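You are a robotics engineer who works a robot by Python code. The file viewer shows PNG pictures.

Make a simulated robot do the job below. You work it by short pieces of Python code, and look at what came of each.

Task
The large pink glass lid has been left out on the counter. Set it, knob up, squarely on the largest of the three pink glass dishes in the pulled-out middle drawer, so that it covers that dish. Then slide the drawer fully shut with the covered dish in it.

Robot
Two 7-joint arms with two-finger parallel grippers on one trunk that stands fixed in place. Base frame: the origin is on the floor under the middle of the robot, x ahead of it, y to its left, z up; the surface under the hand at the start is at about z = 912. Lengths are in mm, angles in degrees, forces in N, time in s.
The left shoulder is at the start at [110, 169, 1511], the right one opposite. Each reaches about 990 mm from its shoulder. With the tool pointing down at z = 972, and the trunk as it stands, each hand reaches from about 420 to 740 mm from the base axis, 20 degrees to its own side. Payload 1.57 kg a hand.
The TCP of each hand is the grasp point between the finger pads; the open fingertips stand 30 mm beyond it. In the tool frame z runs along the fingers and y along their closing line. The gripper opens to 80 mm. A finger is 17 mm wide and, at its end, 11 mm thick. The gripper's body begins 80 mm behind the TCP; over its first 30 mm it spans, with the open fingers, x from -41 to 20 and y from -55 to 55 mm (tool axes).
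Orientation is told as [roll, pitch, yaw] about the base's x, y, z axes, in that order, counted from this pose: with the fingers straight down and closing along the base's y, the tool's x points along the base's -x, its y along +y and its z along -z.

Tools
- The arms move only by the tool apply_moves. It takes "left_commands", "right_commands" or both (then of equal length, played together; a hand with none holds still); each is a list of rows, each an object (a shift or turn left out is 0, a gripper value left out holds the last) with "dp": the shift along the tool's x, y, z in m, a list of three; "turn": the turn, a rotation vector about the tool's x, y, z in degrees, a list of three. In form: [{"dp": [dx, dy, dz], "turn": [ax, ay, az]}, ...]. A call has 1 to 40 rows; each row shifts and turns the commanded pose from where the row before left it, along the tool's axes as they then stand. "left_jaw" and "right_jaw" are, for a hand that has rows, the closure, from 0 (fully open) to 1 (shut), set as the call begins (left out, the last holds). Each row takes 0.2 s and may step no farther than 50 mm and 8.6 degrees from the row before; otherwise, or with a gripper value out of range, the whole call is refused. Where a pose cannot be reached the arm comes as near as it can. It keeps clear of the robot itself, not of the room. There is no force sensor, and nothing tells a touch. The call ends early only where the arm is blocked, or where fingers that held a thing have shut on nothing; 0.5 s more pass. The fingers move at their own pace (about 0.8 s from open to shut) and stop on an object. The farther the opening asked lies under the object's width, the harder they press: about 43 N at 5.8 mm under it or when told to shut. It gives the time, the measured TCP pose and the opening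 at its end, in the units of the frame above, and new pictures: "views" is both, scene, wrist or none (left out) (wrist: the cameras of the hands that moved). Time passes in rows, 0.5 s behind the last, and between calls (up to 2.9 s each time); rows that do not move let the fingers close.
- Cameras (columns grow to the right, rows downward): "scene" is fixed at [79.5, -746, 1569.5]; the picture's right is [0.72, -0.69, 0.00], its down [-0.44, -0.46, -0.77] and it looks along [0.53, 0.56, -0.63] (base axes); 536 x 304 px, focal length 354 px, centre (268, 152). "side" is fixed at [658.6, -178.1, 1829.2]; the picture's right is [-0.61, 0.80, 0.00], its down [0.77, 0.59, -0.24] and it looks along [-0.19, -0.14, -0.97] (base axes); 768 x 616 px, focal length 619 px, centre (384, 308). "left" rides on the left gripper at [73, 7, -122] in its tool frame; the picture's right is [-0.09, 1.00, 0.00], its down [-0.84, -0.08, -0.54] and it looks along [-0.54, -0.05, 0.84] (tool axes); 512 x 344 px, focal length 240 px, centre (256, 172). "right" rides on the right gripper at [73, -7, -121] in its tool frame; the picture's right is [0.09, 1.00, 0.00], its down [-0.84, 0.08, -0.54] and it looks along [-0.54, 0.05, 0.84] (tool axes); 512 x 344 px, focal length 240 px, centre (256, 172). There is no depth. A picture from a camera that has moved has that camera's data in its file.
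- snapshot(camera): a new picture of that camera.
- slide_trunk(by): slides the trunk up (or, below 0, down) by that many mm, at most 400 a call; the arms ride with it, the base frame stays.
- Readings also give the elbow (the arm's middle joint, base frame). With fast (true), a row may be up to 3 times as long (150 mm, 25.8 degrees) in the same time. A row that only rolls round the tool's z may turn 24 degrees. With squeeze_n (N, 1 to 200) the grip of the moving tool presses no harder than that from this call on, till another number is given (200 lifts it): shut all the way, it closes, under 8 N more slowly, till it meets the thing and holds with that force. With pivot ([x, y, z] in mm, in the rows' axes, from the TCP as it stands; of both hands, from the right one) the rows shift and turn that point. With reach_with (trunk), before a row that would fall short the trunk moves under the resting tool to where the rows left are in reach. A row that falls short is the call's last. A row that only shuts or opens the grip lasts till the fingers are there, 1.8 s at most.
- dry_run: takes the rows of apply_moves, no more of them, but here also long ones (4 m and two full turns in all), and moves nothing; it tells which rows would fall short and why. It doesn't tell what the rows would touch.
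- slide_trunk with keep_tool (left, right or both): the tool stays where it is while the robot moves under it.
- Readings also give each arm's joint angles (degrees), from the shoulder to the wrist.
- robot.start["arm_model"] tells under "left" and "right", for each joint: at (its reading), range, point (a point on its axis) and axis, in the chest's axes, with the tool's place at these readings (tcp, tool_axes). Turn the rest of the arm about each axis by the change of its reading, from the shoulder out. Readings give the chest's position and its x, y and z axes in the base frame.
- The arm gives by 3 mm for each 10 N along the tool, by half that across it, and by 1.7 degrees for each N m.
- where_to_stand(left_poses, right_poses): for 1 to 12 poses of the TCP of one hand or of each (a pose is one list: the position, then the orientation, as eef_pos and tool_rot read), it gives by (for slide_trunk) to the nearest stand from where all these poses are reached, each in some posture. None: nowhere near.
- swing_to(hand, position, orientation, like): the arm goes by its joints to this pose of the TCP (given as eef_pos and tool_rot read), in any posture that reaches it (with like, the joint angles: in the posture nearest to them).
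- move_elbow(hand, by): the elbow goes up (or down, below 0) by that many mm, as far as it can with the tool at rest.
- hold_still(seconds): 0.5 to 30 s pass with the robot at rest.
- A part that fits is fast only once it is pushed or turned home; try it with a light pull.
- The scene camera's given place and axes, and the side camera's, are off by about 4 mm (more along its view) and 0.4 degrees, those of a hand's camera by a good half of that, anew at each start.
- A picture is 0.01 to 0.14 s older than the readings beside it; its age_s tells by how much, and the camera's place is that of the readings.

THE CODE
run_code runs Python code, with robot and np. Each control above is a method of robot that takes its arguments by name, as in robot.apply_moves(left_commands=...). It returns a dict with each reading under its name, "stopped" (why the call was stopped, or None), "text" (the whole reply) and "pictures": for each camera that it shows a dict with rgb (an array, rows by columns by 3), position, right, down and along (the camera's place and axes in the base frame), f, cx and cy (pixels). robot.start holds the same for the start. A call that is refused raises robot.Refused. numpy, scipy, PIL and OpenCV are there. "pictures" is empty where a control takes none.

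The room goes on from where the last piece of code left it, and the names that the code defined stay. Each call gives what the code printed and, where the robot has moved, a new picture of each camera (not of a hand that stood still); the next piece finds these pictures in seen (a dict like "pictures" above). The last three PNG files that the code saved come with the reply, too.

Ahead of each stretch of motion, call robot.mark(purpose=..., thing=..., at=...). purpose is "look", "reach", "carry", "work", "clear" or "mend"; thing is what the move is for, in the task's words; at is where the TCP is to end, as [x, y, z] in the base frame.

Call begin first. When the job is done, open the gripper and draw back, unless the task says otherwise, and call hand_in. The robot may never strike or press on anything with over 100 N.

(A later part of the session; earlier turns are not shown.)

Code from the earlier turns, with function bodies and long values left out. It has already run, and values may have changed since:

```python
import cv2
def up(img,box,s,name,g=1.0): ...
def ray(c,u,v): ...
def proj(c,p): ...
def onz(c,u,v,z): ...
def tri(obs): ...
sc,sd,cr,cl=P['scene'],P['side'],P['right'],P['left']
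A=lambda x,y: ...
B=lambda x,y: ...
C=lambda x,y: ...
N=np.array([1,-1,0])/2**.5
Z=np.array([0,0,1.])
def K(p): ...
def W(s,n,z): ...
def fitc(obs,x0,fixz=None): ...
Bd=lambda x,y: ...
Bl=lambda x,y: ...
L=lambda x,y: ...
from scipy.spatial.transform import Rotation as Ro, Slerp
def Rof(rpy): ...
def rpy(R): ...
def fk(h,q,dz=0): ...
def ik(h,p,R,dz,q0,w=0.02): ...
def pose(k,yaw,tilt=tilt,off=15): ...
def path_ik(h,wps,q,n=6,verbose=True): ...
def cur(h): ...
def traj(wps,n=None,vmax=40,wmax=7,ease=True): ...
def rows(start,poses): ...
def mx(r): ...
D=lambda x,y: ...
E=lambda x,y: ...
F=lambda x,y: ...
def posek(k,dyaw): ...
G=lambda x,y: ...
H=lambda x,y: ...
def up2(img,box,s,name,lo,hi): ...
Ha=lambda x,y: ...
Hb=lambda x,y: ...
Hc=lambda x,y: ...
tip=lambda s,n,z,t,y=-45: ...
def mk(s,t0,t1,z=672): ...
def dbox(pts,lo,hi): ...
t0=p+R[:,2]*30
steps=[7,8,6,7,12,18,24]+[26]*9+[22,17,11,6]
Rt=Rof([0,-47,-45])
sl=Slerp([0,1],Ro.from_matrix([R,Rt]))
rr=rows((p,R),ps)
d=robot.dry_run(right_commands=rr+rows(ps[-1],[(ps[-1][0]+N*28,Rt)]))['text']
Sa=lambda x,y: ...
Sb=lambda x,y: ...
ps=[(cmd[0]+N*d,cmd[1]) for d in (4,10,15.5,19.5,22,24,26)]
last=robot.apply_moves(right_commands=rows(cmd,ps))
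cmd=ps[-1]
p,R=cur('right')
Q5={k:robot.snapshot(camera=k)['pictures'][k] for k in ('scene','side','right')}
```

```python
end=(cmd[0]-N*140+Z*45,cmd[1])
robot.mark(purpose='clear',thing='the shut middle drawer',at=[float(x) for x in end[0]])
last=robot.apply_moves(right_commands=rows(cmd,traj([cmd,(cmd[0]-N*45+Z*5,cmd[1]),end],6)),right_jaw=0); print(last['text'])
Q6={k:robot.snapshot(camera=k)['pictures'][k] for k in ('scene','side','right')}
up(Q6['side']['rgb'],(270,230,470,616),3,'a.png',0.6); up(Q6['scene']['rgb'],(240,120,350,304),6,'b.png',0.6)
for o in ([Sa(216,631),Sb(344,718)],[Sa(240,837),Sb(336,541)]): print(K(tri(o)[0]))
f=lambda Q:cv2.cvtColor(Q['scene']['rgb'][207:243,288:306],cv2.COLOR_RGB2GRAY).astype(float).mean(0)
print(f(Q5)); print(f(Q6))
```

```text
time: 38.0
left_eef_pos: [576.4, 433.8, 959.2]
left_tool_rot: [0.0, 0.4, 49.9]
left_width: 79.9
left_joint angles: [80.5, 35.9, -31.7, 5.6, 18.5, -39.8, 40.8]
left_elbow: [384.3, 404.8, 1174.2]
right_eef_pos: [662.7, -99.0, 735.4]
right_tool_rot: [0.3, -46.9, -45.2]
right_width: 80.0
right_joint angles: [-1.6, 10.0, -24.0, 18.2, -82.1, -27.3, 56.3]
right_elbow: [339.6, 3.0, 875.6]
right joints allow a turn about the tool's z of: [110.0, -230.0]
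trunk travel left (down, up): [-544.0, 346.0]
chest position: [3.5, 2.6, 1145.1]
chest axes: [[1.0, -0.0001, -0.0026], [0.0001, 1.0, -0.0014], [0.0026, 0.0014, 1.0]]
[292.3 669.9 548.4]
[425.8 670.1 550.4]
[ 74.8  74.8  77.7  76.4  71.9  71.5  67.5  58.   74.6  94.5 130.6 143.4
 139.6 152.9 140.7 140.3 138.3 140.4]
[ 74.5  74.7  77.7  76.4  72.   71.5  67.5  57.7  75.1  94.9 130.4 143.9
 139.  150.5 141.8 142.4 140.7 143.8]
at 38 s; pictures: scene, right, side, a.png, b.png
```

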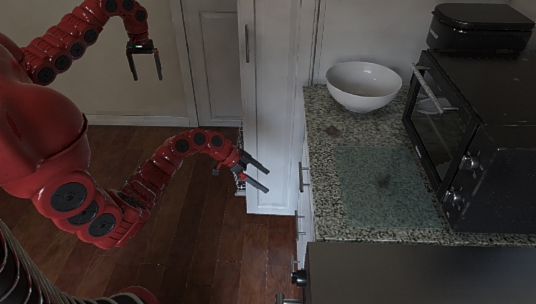

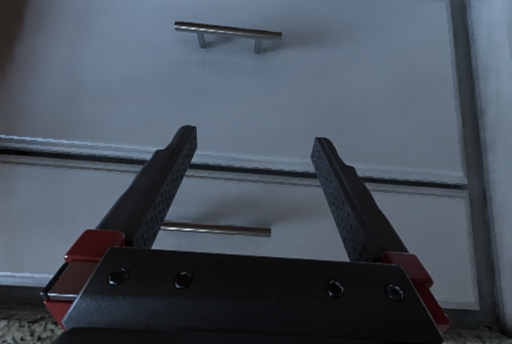

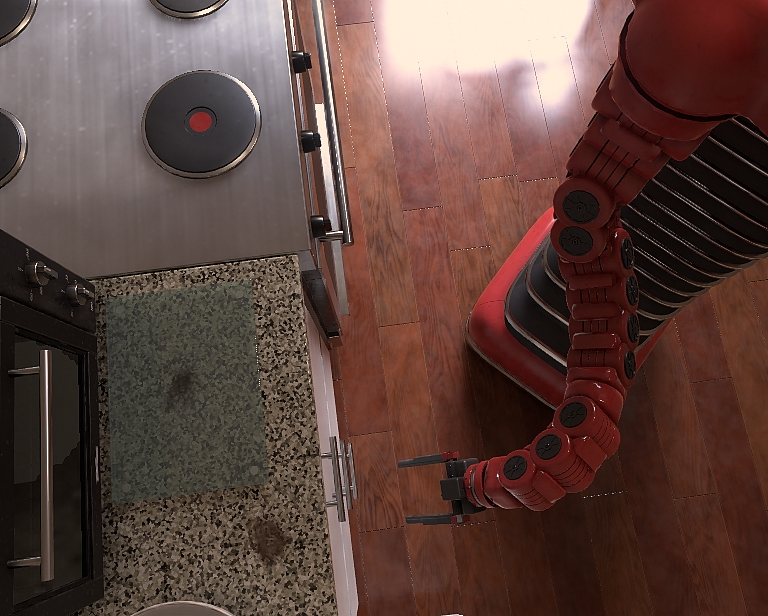

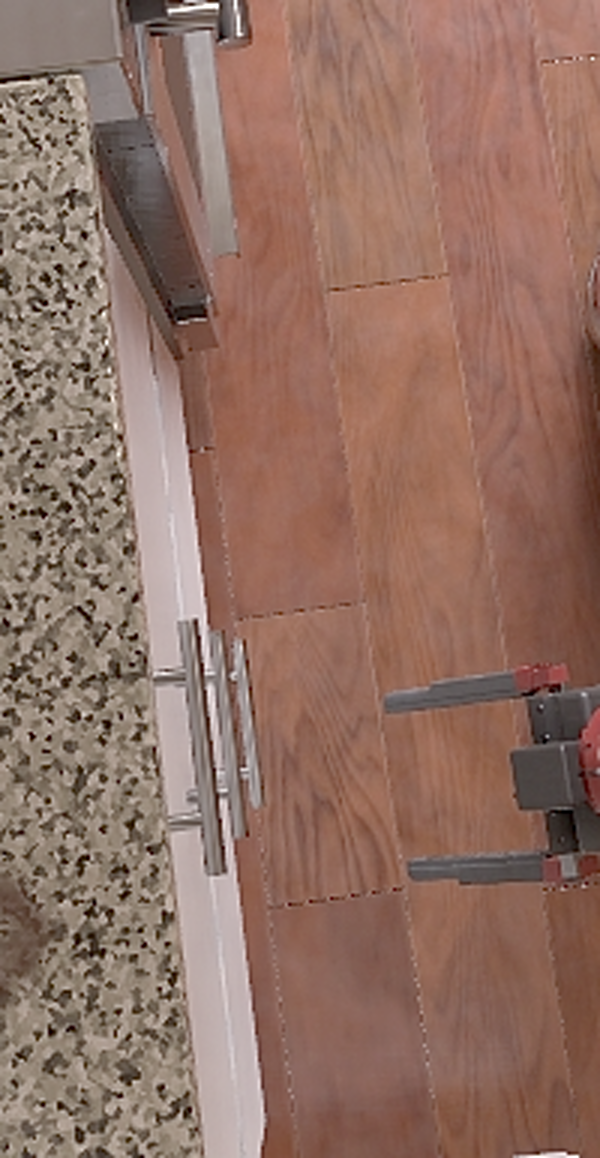

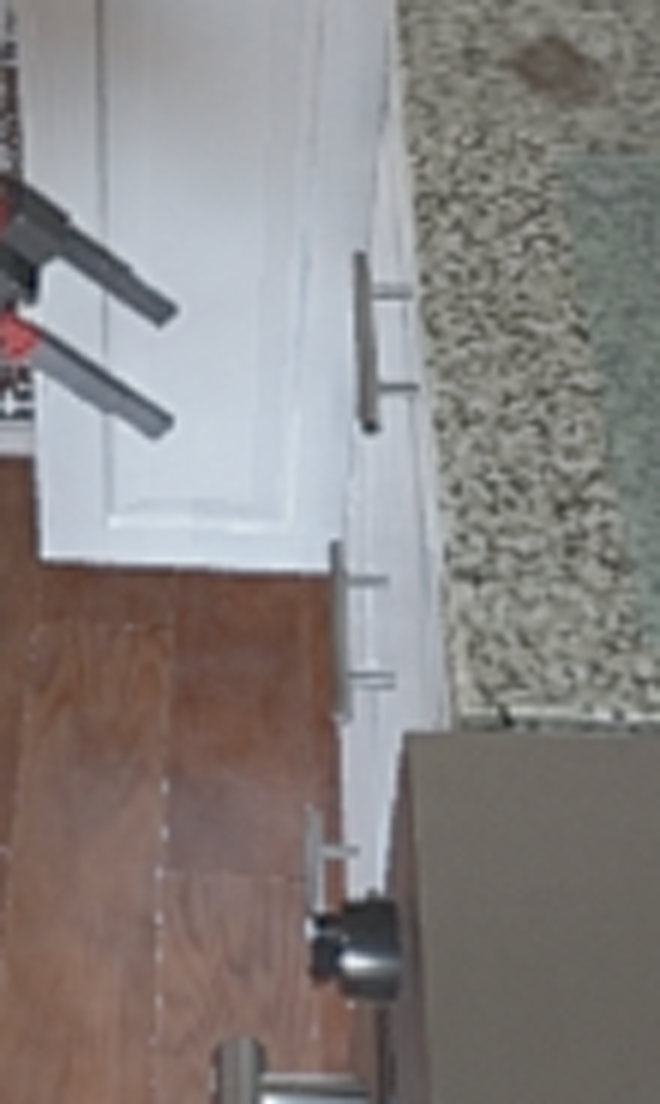

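Request:
hand_in()

```text
Handed in.
```

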